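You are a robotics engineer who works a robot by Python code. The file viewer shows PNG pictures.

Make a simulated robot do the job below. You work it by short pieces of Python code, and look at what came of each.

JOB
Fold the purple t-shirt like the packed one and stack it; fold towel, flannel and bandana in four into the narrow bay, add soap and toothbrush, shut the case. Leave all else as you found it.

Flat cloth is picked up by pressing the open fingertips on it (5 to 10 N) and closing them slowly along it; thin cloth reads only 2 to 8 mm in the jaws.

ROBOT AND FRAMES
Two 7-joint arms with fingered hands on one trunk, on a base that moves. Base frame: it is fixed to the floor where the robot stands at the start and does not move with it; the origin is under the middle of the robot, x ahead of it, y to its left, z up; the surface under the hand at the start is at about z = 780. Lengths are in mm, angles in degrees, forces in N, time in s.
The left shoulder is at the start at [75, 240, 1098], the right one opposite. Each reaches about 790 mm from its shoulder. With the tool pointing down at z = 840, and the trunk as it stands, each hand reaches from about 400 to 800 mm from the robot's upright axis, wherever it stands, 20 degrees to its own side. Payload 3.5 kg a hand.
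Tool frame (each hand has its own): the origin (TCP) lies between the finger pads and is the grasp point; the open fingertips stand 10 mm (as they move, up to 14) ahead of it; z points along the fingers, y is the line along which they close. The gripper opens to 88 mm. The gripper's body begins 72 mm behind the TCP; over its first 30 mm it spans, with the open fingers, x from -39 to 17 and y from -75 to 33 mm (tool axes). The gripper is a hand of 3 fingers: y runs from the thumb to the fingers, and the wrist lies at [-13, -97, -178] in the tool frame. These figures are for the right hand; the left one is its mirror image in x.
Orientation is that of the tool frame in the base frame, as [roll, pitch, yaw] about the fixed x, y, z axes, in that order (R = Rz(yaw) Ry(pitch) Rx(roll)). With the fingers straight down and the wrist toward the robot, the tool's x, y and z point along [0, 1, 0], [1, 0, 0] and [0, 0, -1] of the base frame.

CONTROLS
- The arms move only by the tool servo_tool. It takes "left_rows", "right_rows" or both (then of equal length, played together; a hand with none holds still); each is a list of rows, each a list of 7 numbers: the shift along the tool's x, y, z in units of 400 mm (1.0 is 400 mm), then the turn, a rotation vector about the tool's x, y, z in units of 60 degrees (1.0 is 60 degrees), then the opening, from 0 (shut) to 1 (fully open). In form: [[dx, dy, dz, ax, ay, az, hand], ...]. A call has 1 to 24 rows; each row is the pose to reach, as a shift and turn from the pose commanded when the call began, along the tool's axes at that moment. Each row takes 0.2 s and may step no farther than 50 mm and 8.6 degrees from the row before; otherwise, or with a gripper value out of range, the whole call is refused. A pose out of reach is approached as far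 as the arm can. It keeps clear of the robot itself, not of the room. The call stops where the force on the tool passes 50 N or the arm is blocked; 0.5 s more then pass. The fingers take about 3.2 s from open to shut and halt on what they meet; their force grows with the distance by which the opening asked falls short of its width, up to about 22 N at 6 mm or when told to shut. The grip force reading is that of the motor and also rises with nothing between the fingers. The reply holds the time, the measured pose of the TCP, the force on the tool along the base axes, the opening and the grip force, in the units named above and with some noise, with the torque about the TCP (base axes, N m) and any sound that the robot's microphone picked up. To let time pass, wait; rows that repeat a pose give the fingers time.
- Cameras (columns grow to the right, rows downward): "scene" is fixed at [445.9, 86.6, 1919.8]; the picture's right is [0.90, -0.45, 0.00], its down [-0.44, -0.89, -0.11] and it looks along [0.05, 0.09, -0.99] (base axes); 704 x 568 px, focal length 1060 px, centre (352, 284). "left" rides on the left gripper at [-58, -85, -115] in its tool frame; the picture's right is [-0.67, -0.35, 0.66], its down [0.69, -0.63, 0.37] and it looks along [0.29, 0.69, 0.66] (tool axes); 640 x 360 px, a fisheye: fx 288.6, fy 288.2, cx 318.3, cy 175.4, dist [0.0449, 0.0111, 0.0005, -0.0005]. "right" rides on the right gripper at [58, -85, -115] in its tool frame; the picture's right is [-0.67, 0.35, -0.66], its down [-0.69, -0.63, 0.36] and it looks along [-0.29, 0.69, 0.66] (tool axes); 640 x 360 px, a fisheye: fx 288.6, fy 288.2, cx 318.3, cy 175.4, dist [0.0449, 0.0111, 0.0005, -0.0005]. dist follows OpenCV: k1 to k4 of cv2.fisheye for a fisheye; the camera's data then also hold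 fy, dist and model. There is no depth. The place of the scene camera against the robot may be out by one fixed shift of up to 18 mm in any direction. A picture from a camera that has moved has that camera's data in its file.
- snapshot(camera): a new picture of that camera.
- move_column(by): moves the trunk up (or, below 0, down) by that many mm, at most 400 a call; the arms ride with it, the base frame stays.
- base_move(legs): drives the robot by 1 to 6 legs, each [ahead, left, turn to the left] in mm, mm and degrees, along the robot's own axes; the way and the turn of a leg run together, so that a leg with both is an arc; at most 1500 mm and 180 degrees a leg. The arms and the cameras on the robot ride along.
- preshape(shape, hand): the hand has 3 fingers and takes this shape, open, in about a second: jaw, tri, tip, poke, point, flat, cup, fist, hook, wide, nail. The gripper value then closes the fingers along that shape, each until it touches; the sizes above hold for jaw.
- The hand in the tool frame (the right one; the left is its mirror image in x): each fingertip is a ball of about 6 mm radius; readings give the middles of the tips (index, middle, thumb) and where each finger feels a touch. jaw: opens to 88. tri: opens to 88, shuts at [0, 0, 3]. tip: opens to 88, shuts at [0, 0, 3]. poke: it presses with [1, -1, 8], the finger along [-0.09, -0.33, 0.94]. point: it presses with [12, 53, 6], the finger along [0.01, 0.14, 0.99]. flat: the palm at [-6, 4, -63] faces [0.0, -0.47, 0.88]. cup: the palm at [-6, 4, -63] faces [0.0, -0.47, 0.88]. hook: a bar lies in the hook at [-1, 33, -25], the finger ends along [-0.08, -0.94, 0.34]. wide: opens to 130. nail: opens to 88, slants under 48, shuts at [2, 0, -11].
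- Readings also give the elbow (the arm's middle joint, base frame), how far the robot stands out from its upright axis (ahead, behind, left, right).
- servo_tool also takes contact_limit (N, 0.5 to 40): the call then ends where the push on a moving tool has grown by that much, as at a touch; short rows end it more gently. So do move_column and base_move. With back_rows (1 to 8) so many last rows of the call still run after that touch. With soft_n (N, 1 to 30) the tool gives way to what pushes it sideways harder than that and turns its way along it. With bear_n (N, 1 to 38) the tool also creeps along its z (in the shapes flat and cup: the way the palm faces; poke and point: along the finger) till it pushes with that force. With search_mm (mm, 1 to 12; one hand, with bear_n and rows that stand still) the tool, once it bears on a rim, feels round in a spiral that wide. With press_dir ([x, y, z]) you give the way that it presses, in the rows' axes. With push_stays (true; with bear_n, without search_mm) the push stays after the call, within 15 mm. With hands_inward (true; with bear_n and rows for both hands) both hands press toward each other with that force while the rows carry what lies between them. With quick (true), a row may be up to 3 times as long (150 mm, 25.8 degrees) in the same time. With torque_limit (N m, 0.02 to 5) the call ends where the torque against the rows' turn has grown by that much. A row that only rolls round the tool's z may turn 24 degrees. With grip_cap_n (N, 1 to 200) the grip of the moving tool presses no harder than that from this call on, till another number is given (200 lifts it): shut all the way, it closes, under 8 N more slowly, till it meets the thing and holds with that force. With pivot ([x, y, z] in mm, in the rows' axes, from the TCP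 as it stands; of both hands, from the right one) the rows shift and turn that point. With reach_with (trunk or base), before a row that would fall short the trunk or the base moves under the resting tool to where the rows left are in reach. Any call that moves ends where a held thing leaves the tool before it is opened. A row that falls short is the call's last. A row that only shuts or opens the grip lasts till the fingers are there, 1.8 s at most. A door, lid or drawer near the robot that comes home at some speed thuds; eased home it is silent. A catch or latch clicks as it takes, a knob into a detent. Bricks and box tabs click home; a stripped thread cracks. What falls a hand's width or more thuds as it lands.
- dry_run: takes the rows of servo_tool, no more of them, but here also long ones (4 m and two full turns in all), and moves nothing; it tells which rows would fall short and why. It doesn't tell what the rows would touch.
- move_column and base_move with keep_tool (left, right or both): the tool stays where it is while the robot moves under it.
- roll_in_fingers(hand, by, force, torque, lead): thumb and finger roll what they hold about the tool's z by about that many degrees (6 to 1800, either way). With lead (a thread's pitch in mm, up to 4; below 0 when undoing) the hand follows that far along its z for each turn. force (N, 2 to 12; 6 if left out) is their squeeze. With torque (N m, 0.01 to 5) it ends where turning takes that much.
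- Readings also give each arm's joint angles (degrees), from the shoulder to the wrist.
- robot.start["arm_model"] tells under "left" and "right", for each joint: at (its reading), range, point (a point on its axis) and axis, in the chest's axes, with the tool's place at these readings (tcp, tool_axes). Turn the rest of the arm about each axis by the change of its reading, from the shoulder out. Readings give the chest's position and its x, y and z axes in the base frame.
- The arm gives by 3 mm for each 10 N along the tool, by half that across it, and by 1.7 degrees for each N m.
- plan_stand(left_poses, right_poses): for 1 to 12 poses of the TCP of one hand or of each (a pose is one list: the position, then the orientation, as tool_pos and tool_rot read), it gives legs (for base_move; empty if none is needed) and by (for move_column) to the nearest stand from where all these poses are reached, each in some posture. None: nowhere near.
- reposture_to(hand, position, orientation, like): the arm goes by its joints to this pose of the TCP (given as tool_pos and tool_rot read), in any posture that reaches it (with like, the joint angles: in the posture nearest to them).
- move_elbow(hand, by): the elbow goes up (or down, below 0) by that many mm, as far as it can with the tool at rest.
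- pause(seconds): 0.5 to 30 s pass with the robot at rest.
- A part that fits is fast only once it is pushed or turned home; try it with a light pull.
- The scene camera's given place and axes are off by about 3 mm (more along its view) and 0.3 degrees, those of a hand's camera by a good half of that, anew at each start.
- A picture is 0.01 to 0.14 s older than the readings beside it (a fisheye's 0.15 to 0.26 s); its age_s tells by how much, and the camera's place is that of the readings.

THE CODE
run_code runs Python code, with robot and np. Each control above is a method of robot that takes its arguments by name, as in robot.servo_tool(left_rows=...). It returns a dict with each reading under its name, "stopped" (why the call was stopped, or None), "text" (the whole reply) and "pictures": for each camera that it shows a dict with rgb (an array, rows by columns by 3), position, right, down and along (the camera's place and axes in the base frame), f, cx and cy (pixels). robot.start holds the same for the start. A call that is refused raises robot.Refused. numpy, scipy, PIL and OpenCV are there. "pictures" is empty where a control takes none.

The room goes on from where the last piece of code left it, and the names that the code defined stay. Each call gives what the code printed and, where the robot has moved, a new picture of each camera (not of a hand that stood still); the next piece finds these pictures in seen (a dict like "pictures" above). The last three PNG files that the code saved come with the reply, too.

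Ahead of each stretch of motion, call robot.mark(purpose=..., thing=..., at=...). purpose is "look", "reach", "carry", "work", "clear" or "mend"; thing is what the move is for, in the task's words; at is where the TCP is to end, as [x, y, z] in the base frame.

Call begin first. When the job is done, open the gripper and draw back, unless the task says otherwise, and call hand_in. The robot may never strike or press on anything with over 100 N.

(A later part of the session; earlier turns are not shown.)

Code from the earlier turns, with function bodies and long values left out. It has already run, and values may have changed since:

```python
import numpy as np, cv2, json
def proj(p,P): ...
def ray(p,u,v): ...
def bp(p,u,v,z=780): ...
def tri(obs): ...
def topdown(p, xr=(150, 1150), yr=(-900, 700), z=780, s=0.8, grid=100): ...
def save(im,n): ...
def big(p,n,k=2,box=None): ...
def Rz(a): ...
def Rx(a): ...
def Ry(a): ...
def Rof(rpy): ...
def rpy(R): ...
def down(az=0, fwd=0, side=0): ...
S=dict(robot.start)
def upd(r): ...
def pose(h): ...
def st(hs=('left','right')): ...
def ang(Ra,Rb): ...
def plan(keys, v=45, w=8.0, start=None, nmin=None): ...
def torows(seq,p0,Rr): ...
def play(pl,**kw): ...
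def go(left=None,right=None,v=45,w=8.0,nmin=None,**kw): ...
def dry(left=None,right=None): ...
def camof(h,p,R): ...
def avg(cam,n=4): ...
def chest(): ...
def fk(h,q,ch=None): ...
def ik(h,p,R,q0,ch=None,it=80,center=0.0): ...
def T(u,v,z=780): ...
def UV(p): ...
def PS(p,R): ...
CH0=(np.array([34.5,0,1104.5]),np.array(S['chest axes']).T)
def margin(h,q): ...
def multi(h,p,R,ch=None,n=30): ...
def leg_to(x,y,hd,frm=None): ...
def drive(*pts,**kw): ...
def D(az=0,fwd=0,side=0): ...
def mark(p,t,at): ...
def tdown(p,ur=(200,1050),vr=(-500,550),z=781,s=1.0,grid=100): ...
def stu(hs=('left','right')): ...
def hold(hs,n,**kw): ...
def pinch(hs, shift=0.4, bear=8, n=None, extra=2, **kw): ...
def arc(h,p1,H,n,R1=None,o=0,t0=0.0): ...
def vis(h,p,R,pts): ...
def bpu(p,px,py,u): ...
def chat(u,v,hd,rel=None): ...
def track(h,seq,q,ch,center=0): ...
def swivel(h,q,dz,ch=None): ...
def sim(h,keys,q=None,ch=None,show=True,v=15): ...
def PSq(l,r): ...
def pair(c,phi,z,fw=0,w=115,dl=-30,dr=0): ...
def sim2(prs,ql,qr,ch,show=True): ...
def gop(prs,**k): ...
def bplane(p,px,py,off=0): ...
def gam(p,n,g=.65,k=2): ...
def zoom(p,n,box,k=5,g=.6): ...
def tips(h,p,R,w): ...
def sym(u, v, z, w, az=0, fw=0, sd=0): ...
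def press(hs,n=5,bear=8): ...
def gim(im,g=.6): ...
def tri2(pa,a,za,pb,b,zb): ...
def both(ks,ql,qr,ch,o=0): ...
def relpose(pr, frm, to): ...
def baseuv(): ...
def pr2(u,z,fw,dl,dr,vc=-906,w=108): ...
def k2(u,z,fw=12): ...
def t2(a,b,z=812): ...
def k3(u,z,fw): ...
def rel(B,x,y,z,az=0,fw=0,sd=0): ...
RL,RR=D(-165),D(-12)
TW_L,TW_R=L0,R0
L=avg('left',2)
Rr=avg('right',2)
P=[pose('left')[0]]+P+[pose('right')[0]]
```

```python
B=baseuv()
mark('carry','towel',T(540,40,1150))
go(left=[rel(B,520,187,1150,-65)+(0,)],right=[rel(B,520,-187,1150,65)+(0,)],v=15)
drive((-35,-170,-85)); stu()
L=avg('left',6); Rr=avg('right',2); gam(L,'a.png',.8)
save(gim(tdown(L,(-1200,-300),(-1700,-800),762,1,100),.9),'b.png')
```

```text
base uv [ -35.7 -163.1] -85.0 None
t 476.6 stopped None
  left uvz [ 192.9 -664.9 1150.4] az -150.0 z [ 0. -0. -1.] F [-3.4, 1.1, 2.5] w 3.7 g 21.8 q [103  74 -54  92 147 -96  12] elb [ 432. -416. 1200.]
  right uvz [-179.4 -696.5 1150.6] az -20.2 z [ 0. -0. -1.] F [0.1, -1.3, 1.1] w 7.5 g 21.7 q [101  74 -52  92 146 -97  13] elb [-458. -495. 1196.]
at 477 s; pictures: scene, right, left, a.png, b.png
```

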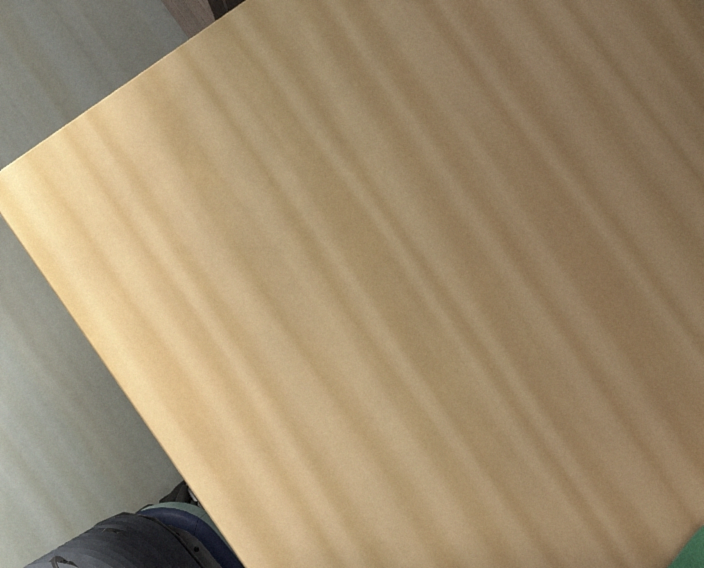

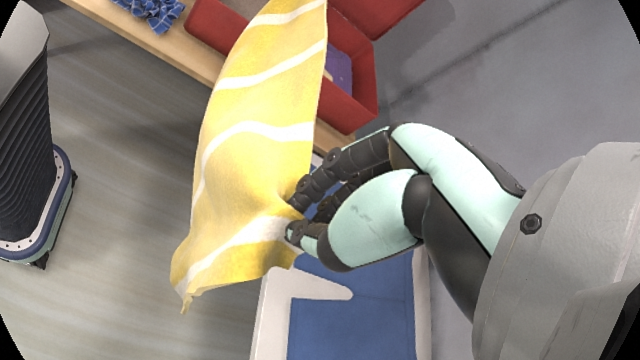

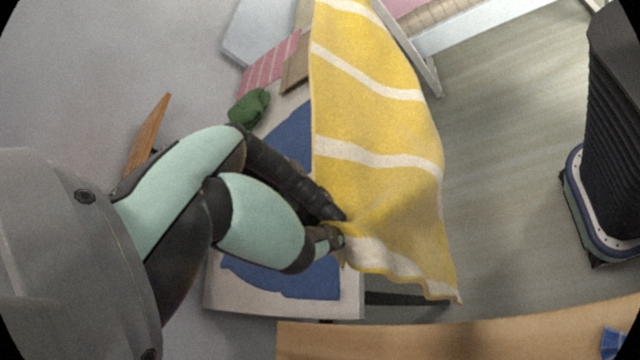

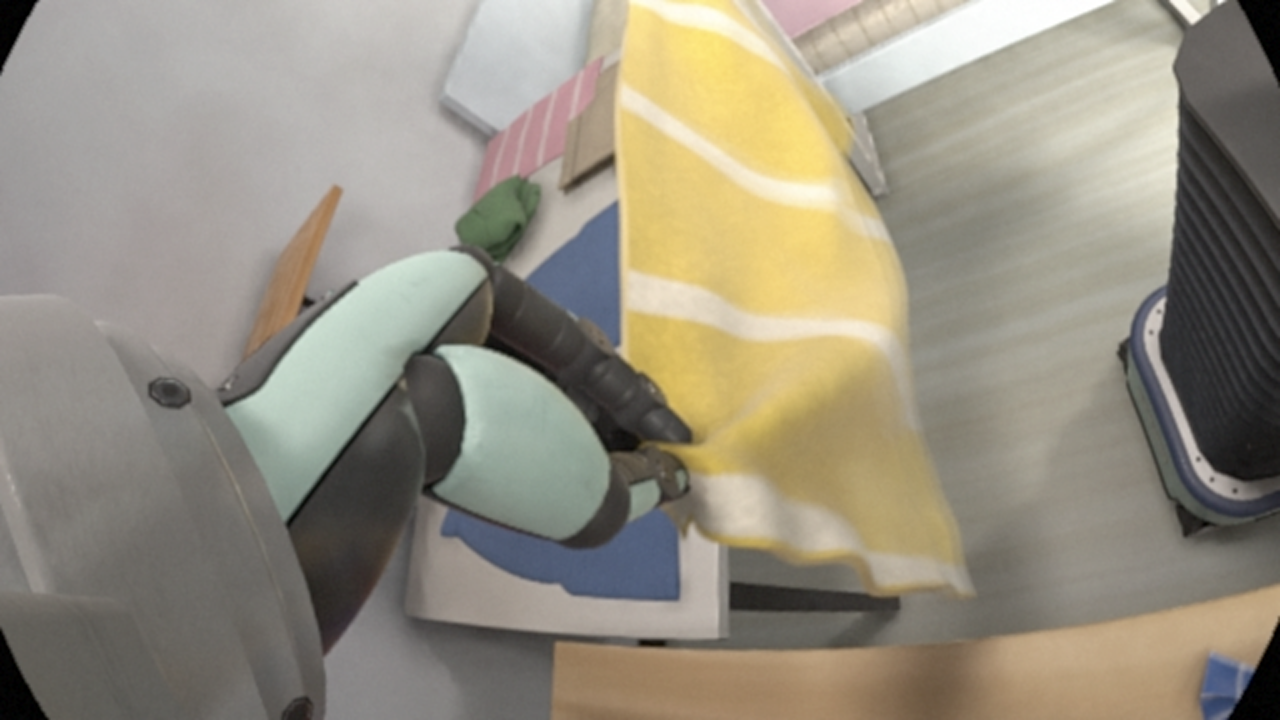

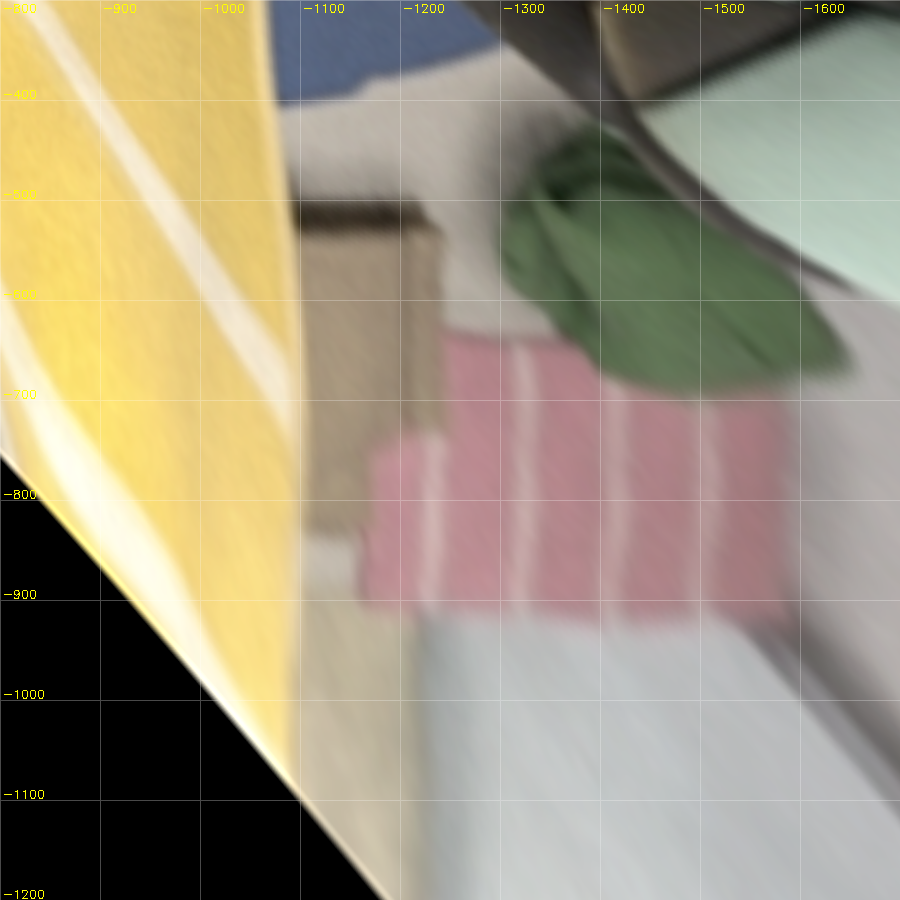

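```python
B3=(35,40,0)
def tw(u,z,w=188,az=65,vc=40): return sym(u,vc,z,w,az,0)
ql,qr=both([tw(720,1060),tw(640,985),tw(500,885),tw(540,905),tw(650,800)],S['left_joint angles'],S['right_joint angles'],chat(*B3,CH0))
drive(B3); stu()
A=avg('scene',2); L=avg('left',2); Rr=avg('right',2); gam(L,'a.png',.8); gam(Rr,'b.png',.8)
```

```text
left [ 720.  228. 1060.] q [101.  43. -56.  35. 138. -99. -19.] err 0 elb [ 416.  357. 1163.] minz 1163 wr [ 690.  321. 1238.]
  left [640. 228. 985.] q [ 84.  62. -56.  80. 130. -80.  -9.] err 0 elb [ 365.  462. 1116.] minz 1116 wr [ 610.  321. 1163.]
  left [500. 228. 885.] q [ 64.  78. -56. 118. 109. -56.   0.] err 0 elb [ 281.  535. 1094.] minz 1093 wr [ 471.  321. 1063.]
  left [540. 228. 905.] q [ 68.  74. -56. 109. 115. -62.  -3.] err 0 elb [ 303.  520. 1093.] minz 1093 wr [ 511.  321. 1083.]
  left [650. 228. 800.] q [ 67.  51. -57.  70. 117. -63. -27.] err 0 elb [ 363.  442. 1020.] minz 1020 wr [621. 321. 978.]
  right [ 720. -148. 1060.] q [ 101.   43.  -54.   36.  136. -100.  -18.] err 0 elb [ 416. -278. 1161.] minz 1160 wr [ 690. -241. 1238.]
  right [ 640. -148.  985.] q [ 83.  61. -54.  80. 128. -81.  -8.] err 0 elb [ 366. -383. 1110.] minz 1110 wr [ 610. -241. 1163.]
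  right [ 500. -148.  885.] q [ 62.  77. -54. 118. 108. -58.   2.] err 0 elb [ 281. -456. 1086.] minz 1085 wr [ 471. -241. 1063.]
  right [ 540. -148.  905.] q [ 67.  73. -54. 109. 114. -64.  -2.] err 0 elb [ 304. -441. 1086.] minz 1085 wr [ 511. -241. 1083.]
  right [ 650. -148.  800.] q [ 67.  50. -55.  70. 115. -64. -26.] err 0 elb [ 362. -362. 1014.] minz 1014 wr [ 621. -241.  978.]
base uv [27.1 39.5] 1.9 None
t 484.9 stopped None
  left uvz [ 542.9  237.9 1149.6] az -63.4 z [-0.  0. -1.] F [-2.6, -1.5, 2.3] w 3.4 g 21.6 q [103  74 -54  92 147 -96  12] elb [ 307.  493. 1200.]
  right uvz [ 552.8 -135.3 1149.4] az 66.4 z [ 0.  0. -1.] F [-0.4, -0.9, 2.0] w 1.7 g 22.0 q [101  74 -52  92 146 -97  13] elb [ 333. -401. 1196.]
at 485 s; pictures: scene, right, left, a.png, b.png
```

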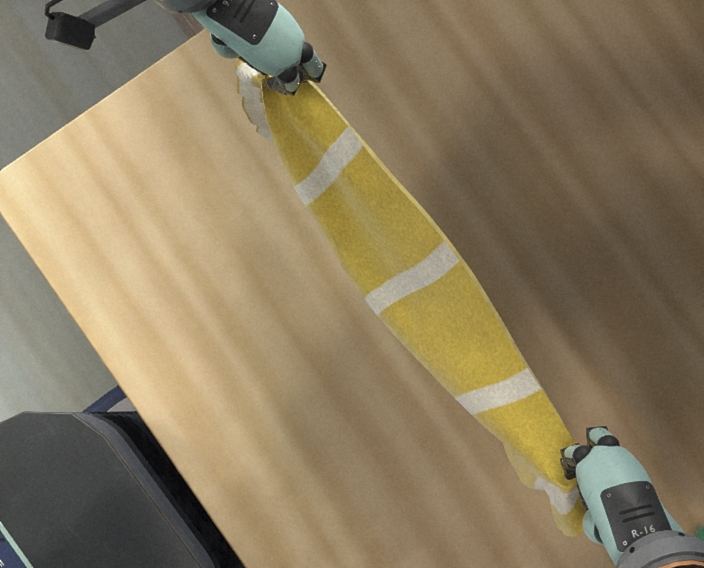

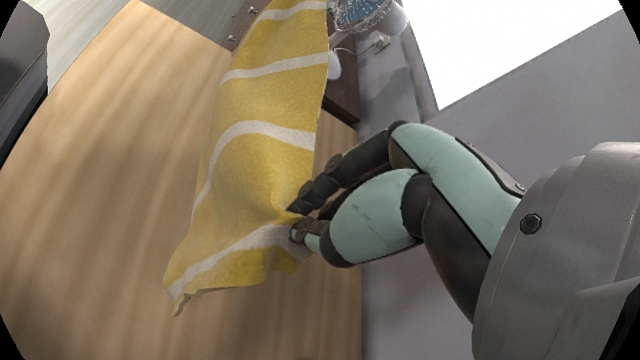

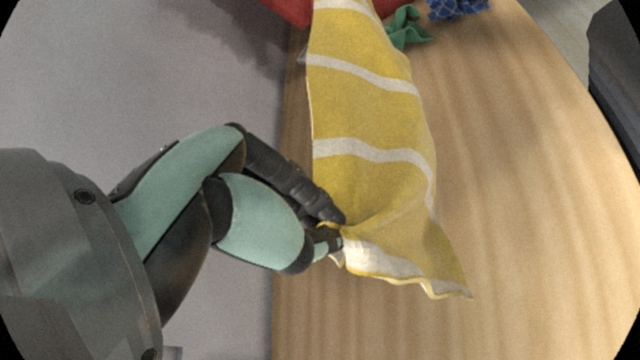

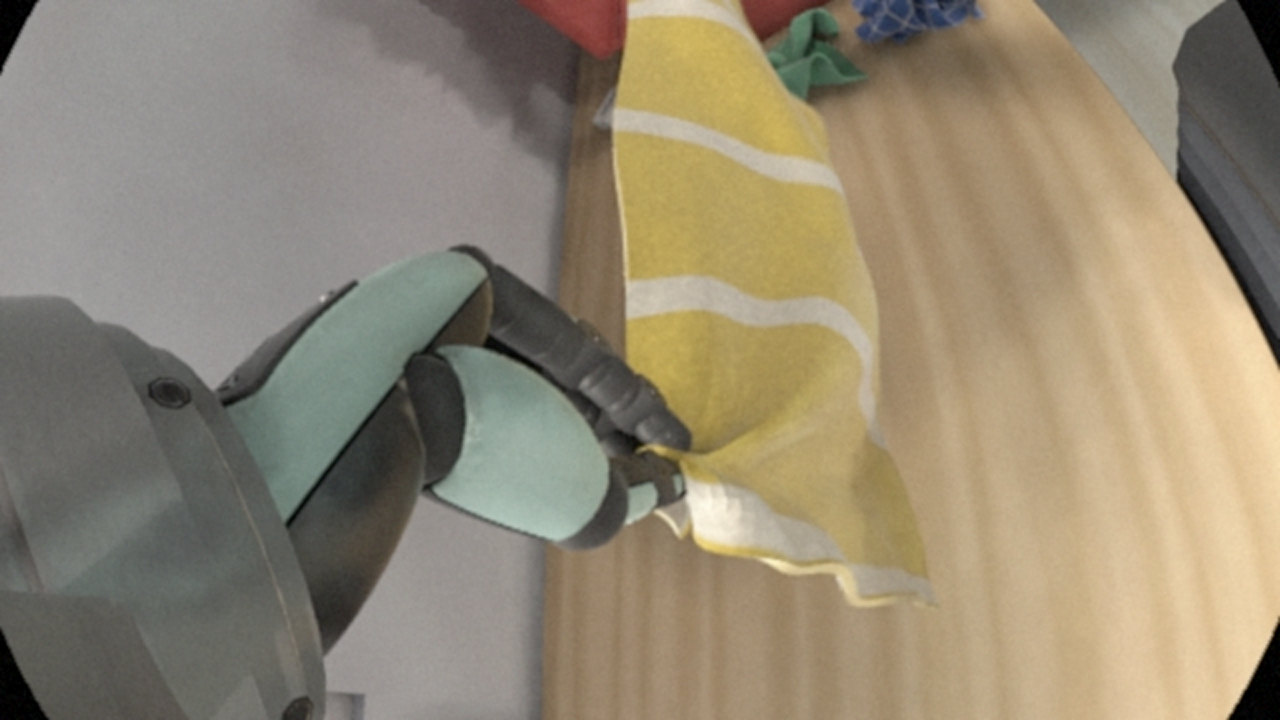

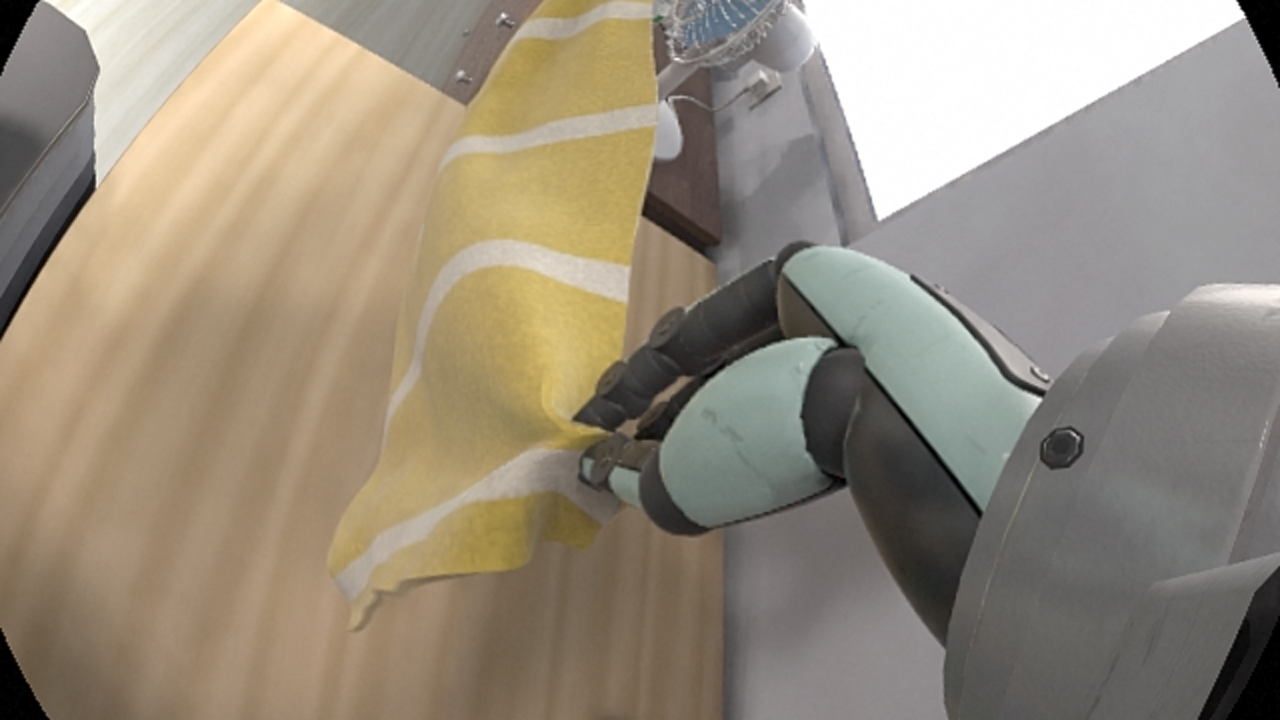

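```python
Xl,res=tri([(L,935/2,603/2),(A,266,137)]); print(UV(Xl).round(),res)
Xr,res=tri([(Rr,355/2,630/2),(A,581,536)]); print(UV(Xr).round(),res)
def tw(u,z,w=186,az=65,vc=45): return sym(u,vc,z,w,az,0)
mark('work','towel first fold',T(485,45,885))
gop([tw(695,1085),tw(690,1060),tw(610,990),tw(485,888)],v=[25,15,22,22]); stu()
A=avg('scene',3); save(tdown(A,(350,850),(-280,380),784,1.7,50),'a.png')
```

```text
[536. 274. 890.] [2.5 2.5]
[ 538. -189. 1006.] [6.1 6.1]
t 490.5 stopped None
  left uvz [485.1 231.  887.4] az -65.2 z [ 0. -0. -1.] F [-1.0, -1.9, 2.0] w 3.4 g 22.7 q [ 64  78 -54 120 110 -58   1] elb [ 263.  540. 1089.]
  right uvz [ 485.1 -140.4  887.8] az 65.2 z [ 0. -0. -1.] F [1.5, 0.0, 1.4] w 1.7 g 22.4 q [ 61  81 -52 123 107 -57   6] elb [ 276. -459. 1093.]
at 491 s; pictures: scene, right, left, a.png
```

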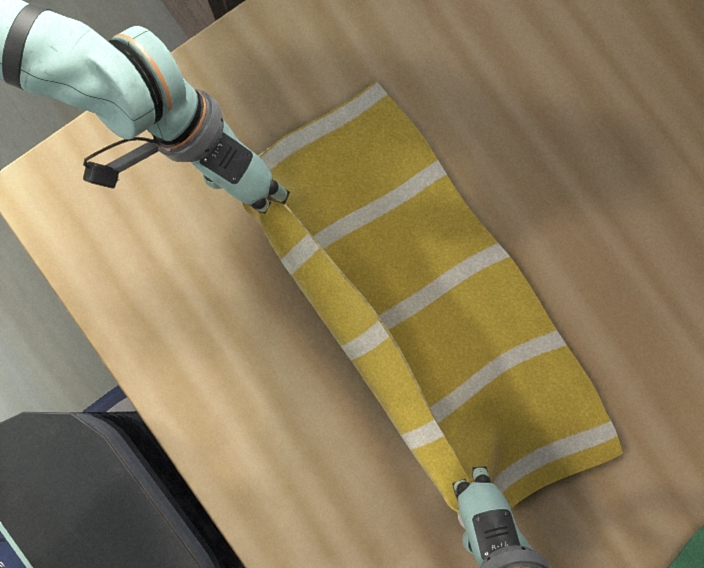

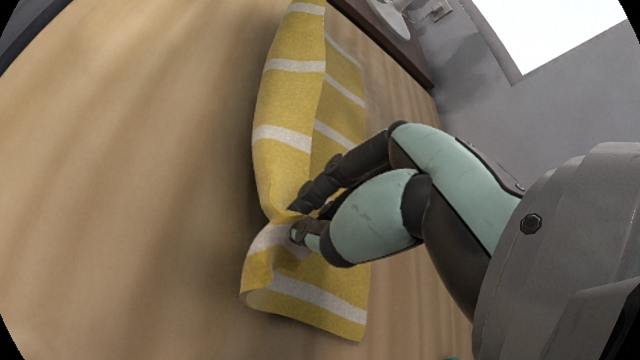

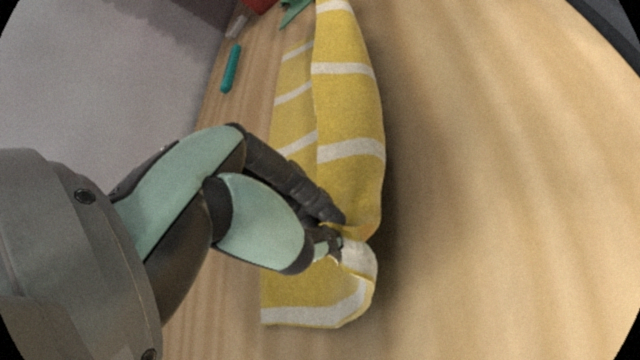

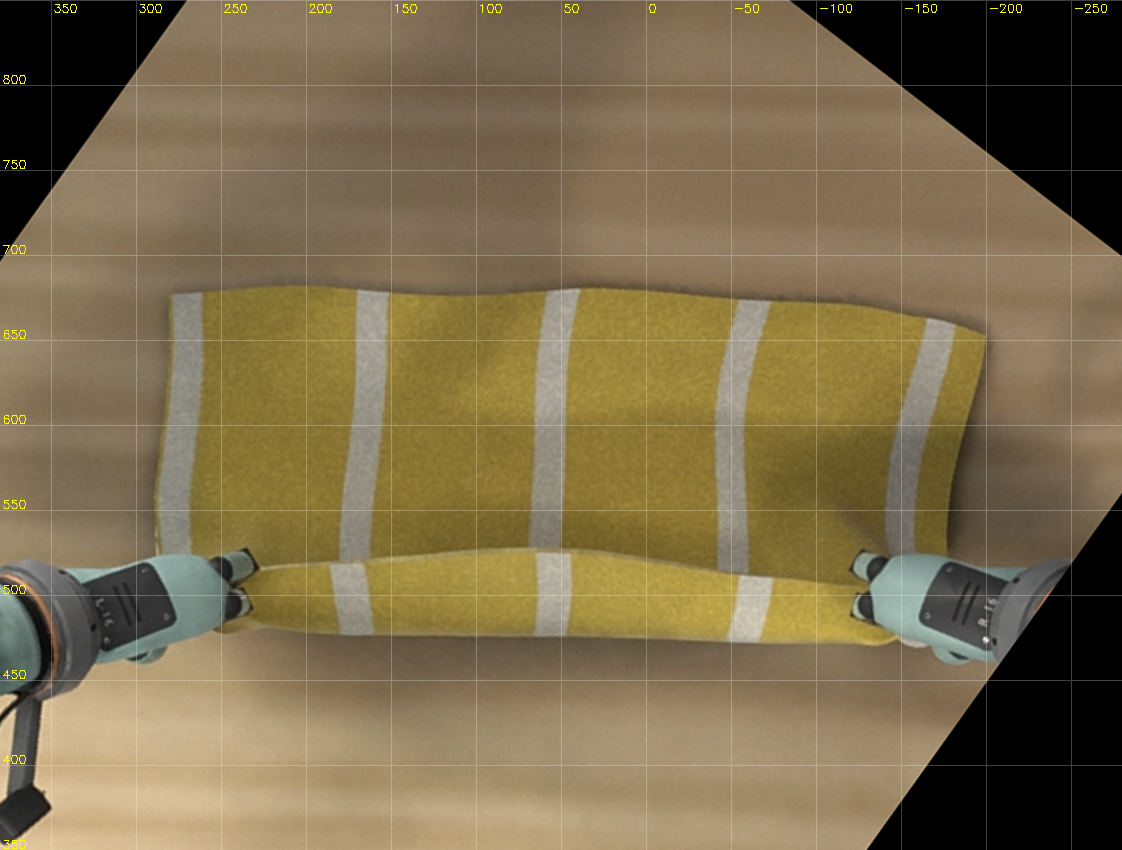

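```python
def tw2(u,z,dr=0,w=186,az=65,vc=42,o=0):
    l,r=sym(u,vc,z,w,az,0); return (l[0],l[1]),(r[0]+T(dr,0,0)-T(0,0,0),r[1])
mark('work','towel first fold',T(652,42,803))
gop([tw2(535,918,-3),tw2(595,872,-8),tw2(655,806,-10)],v=20); stu()
A=avg('scene',3); save(tdown(A,(350,850),(-280,380),788,1.7,50),'a.png')
```

```text
t 493.6 stopped None
  left uvz [655.2 228.8 806. ] az -65.0 z [-0.  0. -1.] F [0.3, -2.6, 4.1] w 3.4 g 21.8 q [ 71  48 -57  67 118 -66 -27] elb [ 359.  435. 1020.]
  right uvz [ 644.4 -145.   806.4] az 64.8 z [-0. -0. -1.] F [1.1, 0.3, 1.7] w 1.7 g 22.1 q [ 65  54 -54  76 114 -64 -21] elb [ 358. -373. 1016.]
at 494 s; pictures: scene, right, left, a.png
```

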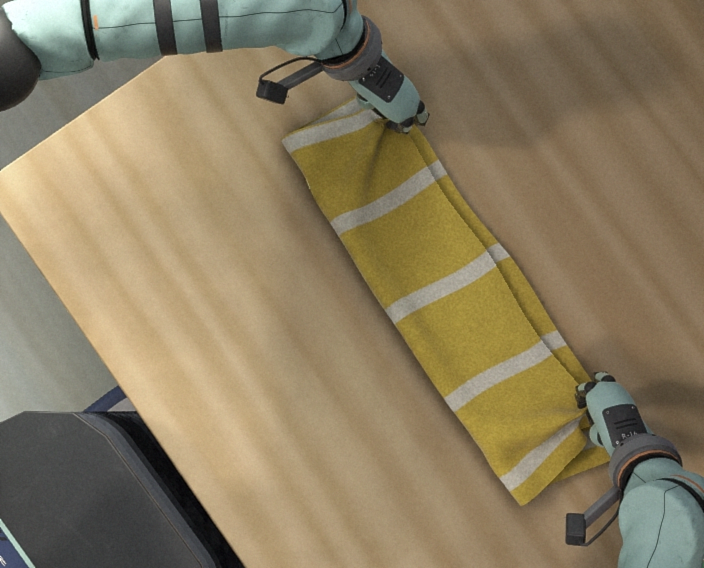

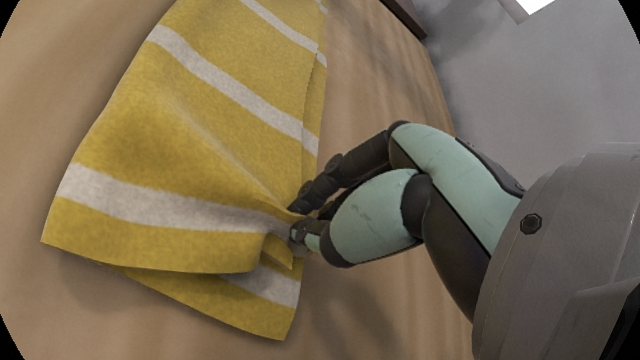

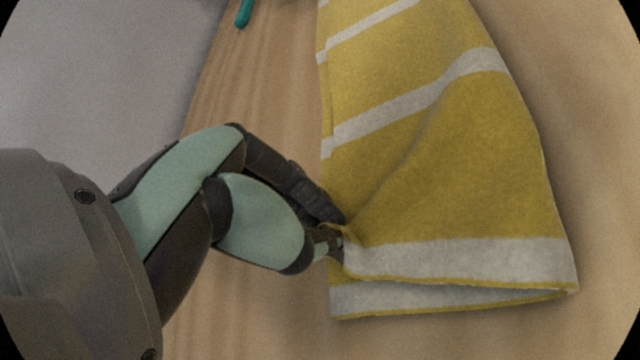

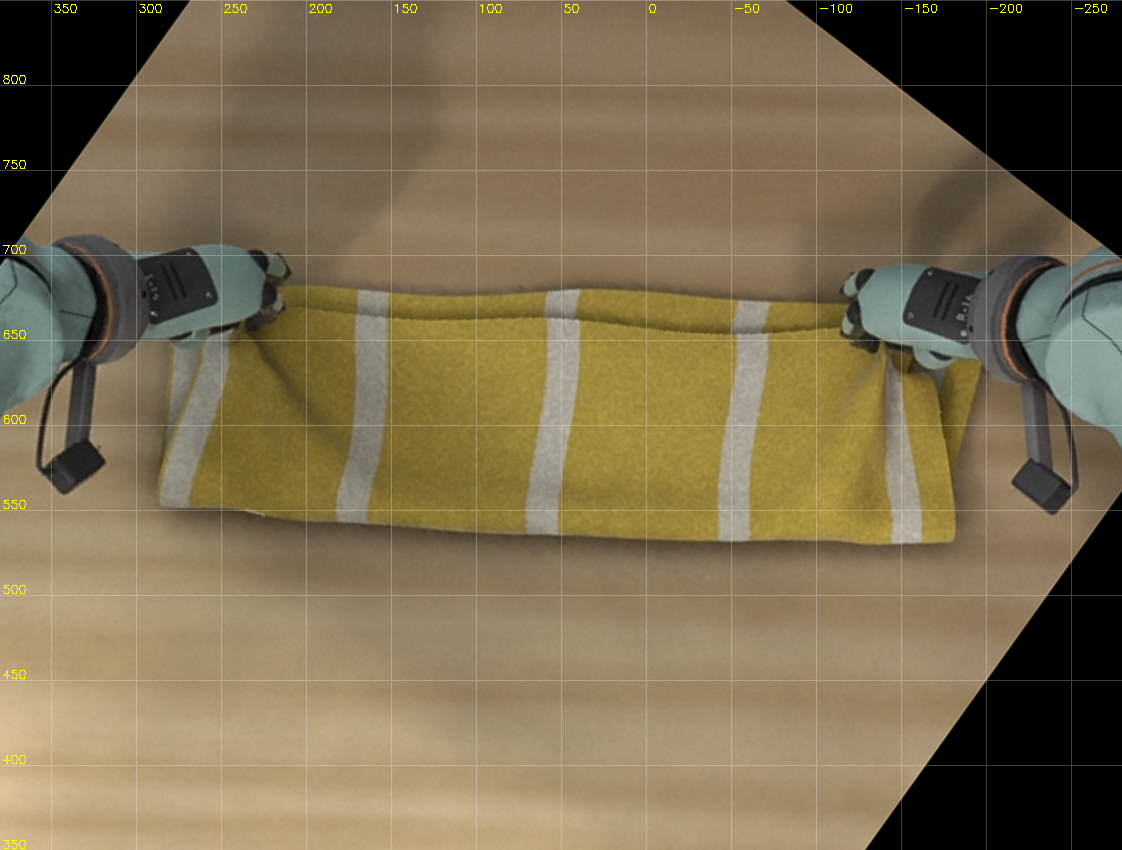

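```python
gop([tw2(668,800,-12)],v=10)
mark('clear','towel',T(640,42,880))
def release(hs,o=.36,sh=-.45,n=6,dz=0):
    pl={}
    for h in hs:
        p,R=pose(h); pl[h]=[(p+R[:,1]*sh*o*88+np.array([0,0,dz]),R,o)]
    return go(**pl,nmin=[n])
release(['left','right'])
pl,pr_=pose('left'),pose('right')
go(left=[(pl[0]+T(0,8,45),pl[1],.4),(T(590,300,900),D(-50),.45)],right=[(pr_[0]+T(0,-8,45),pr_[1],.4),(T(610,-130,900),D(70),.5)],v=[18,35]); stu()
A=avg('scene',3); save(tdown(A,(350,850),(-280,380),788,1.7,50),'a.png')
```

```text
t 498.4 stopped None
  left uvz [588.9 301.7 900.3] az -50.2 z [ 0.   -0.01 -1.  ] F [0.2, -3.7, 4.2] w 39.4 g 0.1 q [ 68  74 -54  97 115 -62  -2] elb [ 283.  527. 1086.]
  right uvz [ 609.1 -130.2  900.5] az 70.1 z [ 0.  0. -1.] F [2.0, -0.9, 1.3] w 42.5 g 0.0 q [ 72  63 -53  89 121 -72 -13] elb [ 352. -395. 1067.]
at 498 s; pictures: scene, right, left, a.png
```

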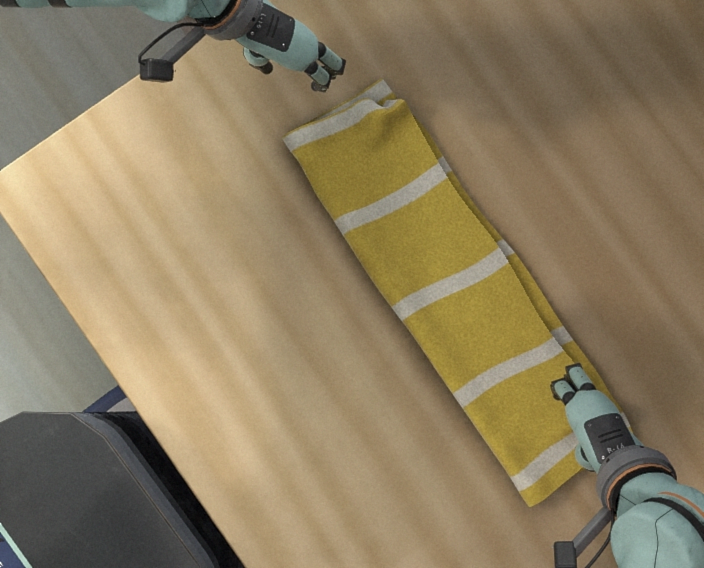

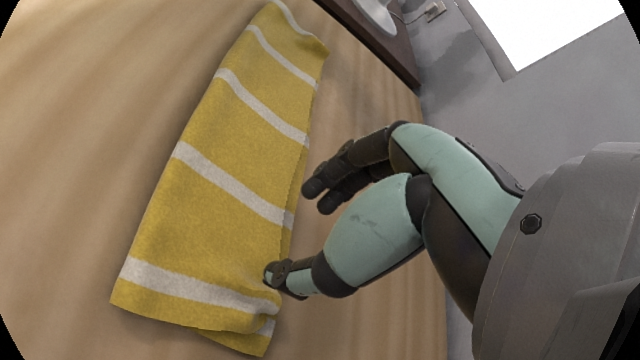

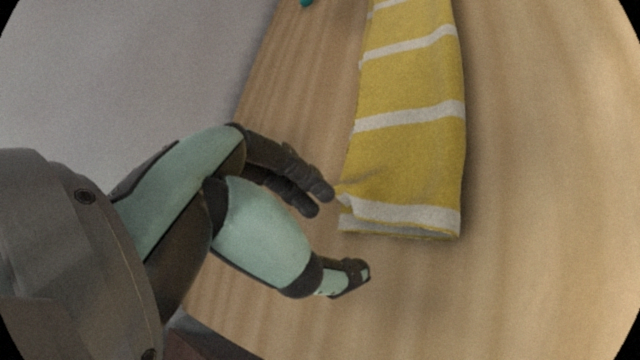

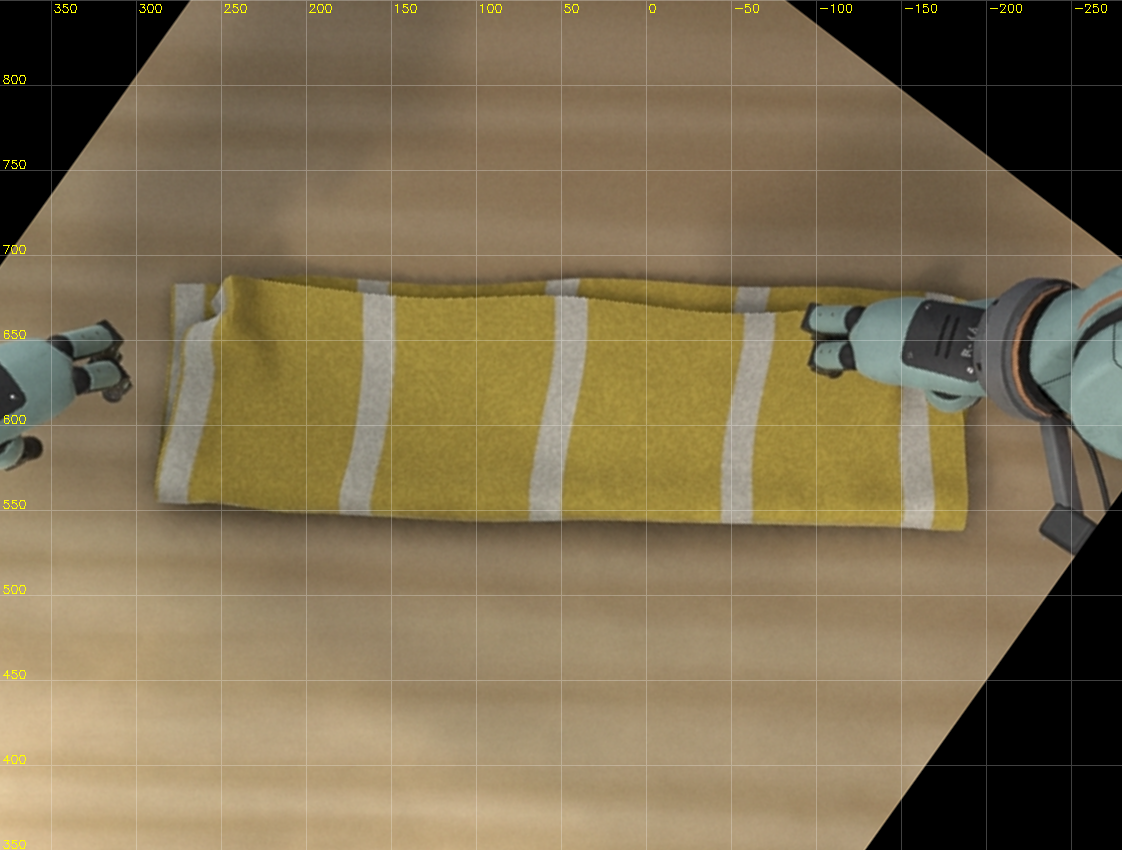

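```python
zoom(A,'a.png',(340,60,440,160),8,.9); Rr=avg('right',3); zoom(Rr,'b.png',(90,230,330,360),5,.9)
qr=sim('right',[(T(614,46,840),D(88),.5),(T(614,46,797),D(88),.5),(T(600,20,950),D(80),0),(T(560,-80,1100),D(45),0),(T(430,-160,1180),D(0),0)])
c=chat(70,-430,0,CH0)
qr=sim('right',[(T(473,-630,1180),D(0),0),(T(480,-630,1060),D(0),0),(T(600,-630,930),D(0,-10),0),(T(735,-630,812),D(0,-15),0)],q=qr,ch=c)
```

```text
right [614.  46. 840.] q [ 79.  32. -59.  67. 117. -74. -24.] err 0 elb [ 415. -250. 1023.] minz 1023 wr [ 623.  -51. 1018.]
  right [614.  46. 797.] q [ 75.  29. -59.  63. 115. -71. -29.] err 0 elb [ 409. -242. 1001.] minz 1001 wr [623. -51. 975.]
  right [600.  20. 950.] q [ 87.  44. -58.  82. 121. -77.  -4.] err 0 elb [ 414. -297. 1086.] minz 1007 wr [ 596.  -78. 1128.]
  right [ 560.  -80. 1100.] q [102.  71. -60. 104. 121. -83.  42.] err 0 elb [ 349. -387. 1194.] minz 1093 wr [ 500. -158. 1278.]
  right [ 430. -160. 1180.] q [ 132.   90.  -70.  127.  139. -113.  107.] err 0 elb [ 244. -430. 1266.] minz 1202 wr [ 333. -173. 1358.]
  right [ 473. -630. 1180.] q [ 130.   88.  -70.  126.  137. -111.  105.] err 0 elb [ 280. -899. 1270.] minz 1270 wr [ 376. -643. 1358.]
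  right [ 480. -630. 1060.] q [113.  90. -73. 141. 113. -96. 109.] err 0 elb [ 290. -914. 1232.] minz 1232 wr [ 384. -643. 1238.]
  right [ 600. -630.  930.] q [ 94.  72. -80. 113.  95. -82.  91.] err 0 elb [ 374. -877. 1161.] minz 1161 wr [ 535. -643. 1122.]
  right [ 735. -630.  812.] q [ 85.  44. -79.  61.  95. -70.  59.] err 0 elb [ 442. -777. 1073.] minz 1073 wr [ 687. -643. 1009.]
at 498 s; pictures: a.png, b.png
```

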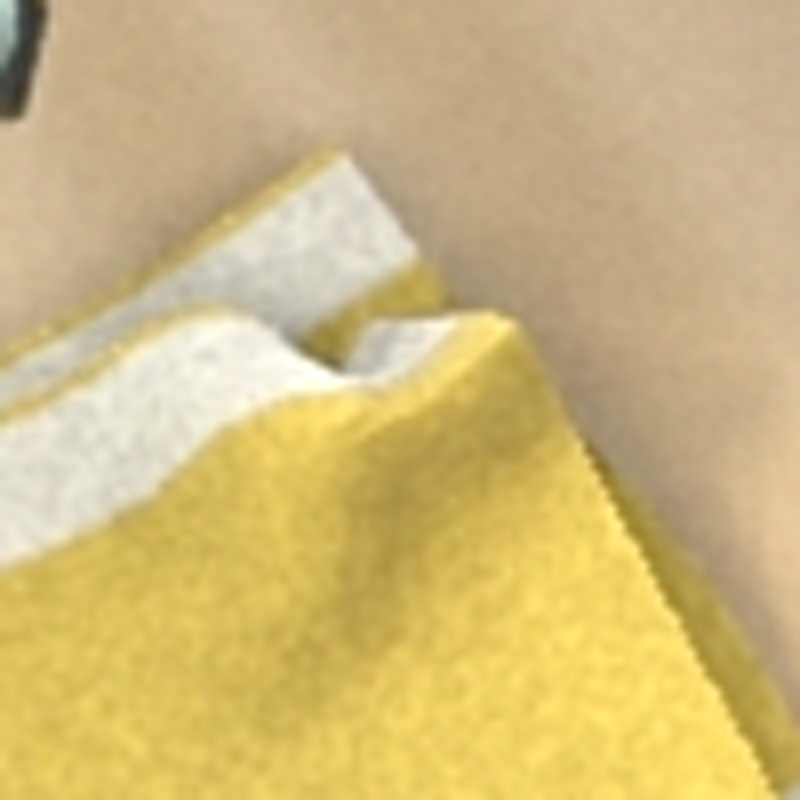

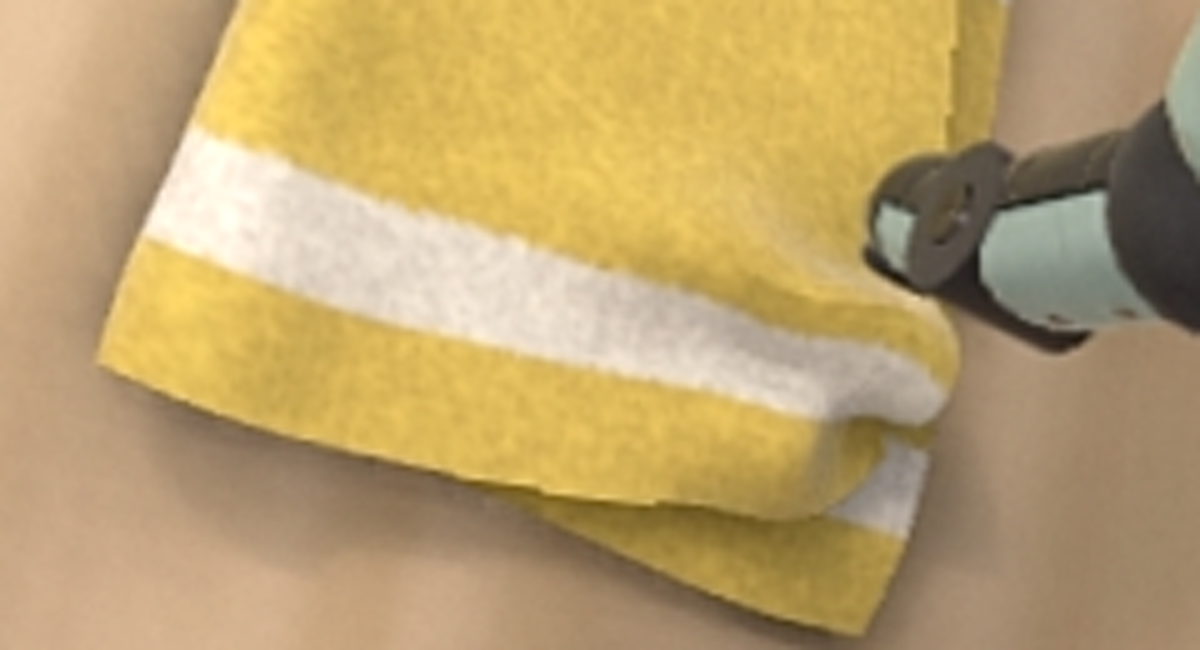

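```python
mark('reach','towel',T(614,44,798))
go(right=[(T(614,44,845),D(89),.52),(T(614,44,799),D(89),.52)],v=[35,18])
press(['right'],7,9); stu(['right'])
pinch(['right'],0.0,bear=9); stu(['right'])
mark('work','towel second fold',T(612,44,920))
go(right=[(T(614,44,830),D(89),0),(T(612,44,925),D(89),0)],v=[12,22]); stu(['right'])
A=avg('scene',2); L=avg('left',2); gam(L,'a.png',.8)
```

```text
t 503.2 stopped None
  right uvz [614.8  44.  794.9] az 89.1 z [-0.  0. -1.] F [0.6, 1.1, 9.6] w 44.9 g 0.0 q [ 75  30 -59  63 116 -71 -31] elb [ 409. -244. 1001.]
t 507.5 stopped None
  right uvz [614.6  44.4 793.8] az 89.1 z [-0.  0. -1.] F [1.8, 1.5, 7.8] w 11.6 g 22.4 q [ 75  30 -59  63 116 -71 -31] elb [ 409. -244. 1000.]
t 509.8 stopped None
  right uvz [611.9  44.1 922.5] az 89.0 z [ 0.01 -0.01 -1.  ] F [1.7, -1.0, 0.6] w 6.8 g 22.2 q [ 86  36 -57  72 124 -82 -16] elb [ 422. -261. 1068.]
at 510 s; pictures: scene, right, a.png
```

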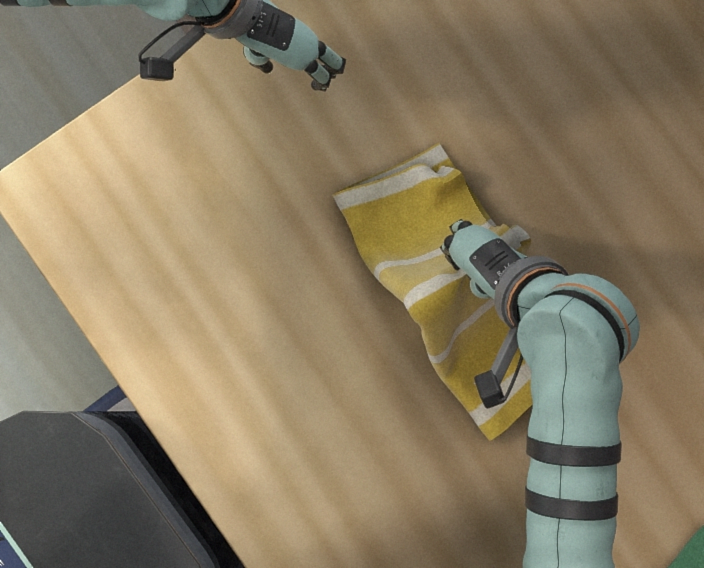

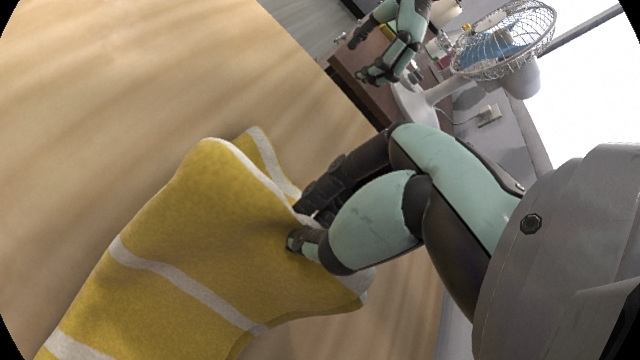

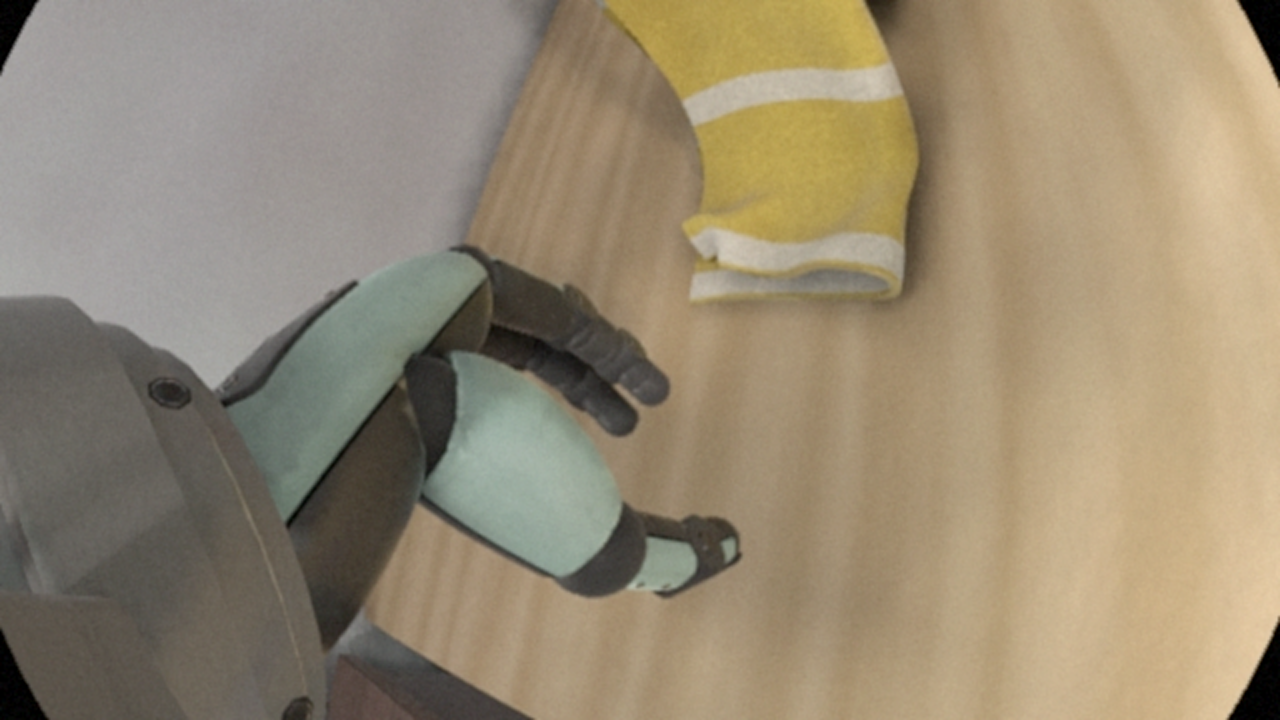

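```python
mark('carry','towel',T(540,-40,1150))
go(right=[(T(605,44,1060),D(85),0),(T(560,-30,1130),D(50),0)],v=22,w=6); stu(['right'])
A=avg('scene',2); L=avg('left',1); gam(L,'a.png',.8)
```

```text
t 514.0 stopped None
  right uvz [ 560.   -29.4 1129.8] az 50.0 z [-0.  0. -1.] F [1.1, 0.4, 0.9] w 5.1 g 22.0 q [110  63 -62  98 126 -85  41] elb [ 368. -349. 1215.]
at 514 s; pictures: scene, right, a.png
```

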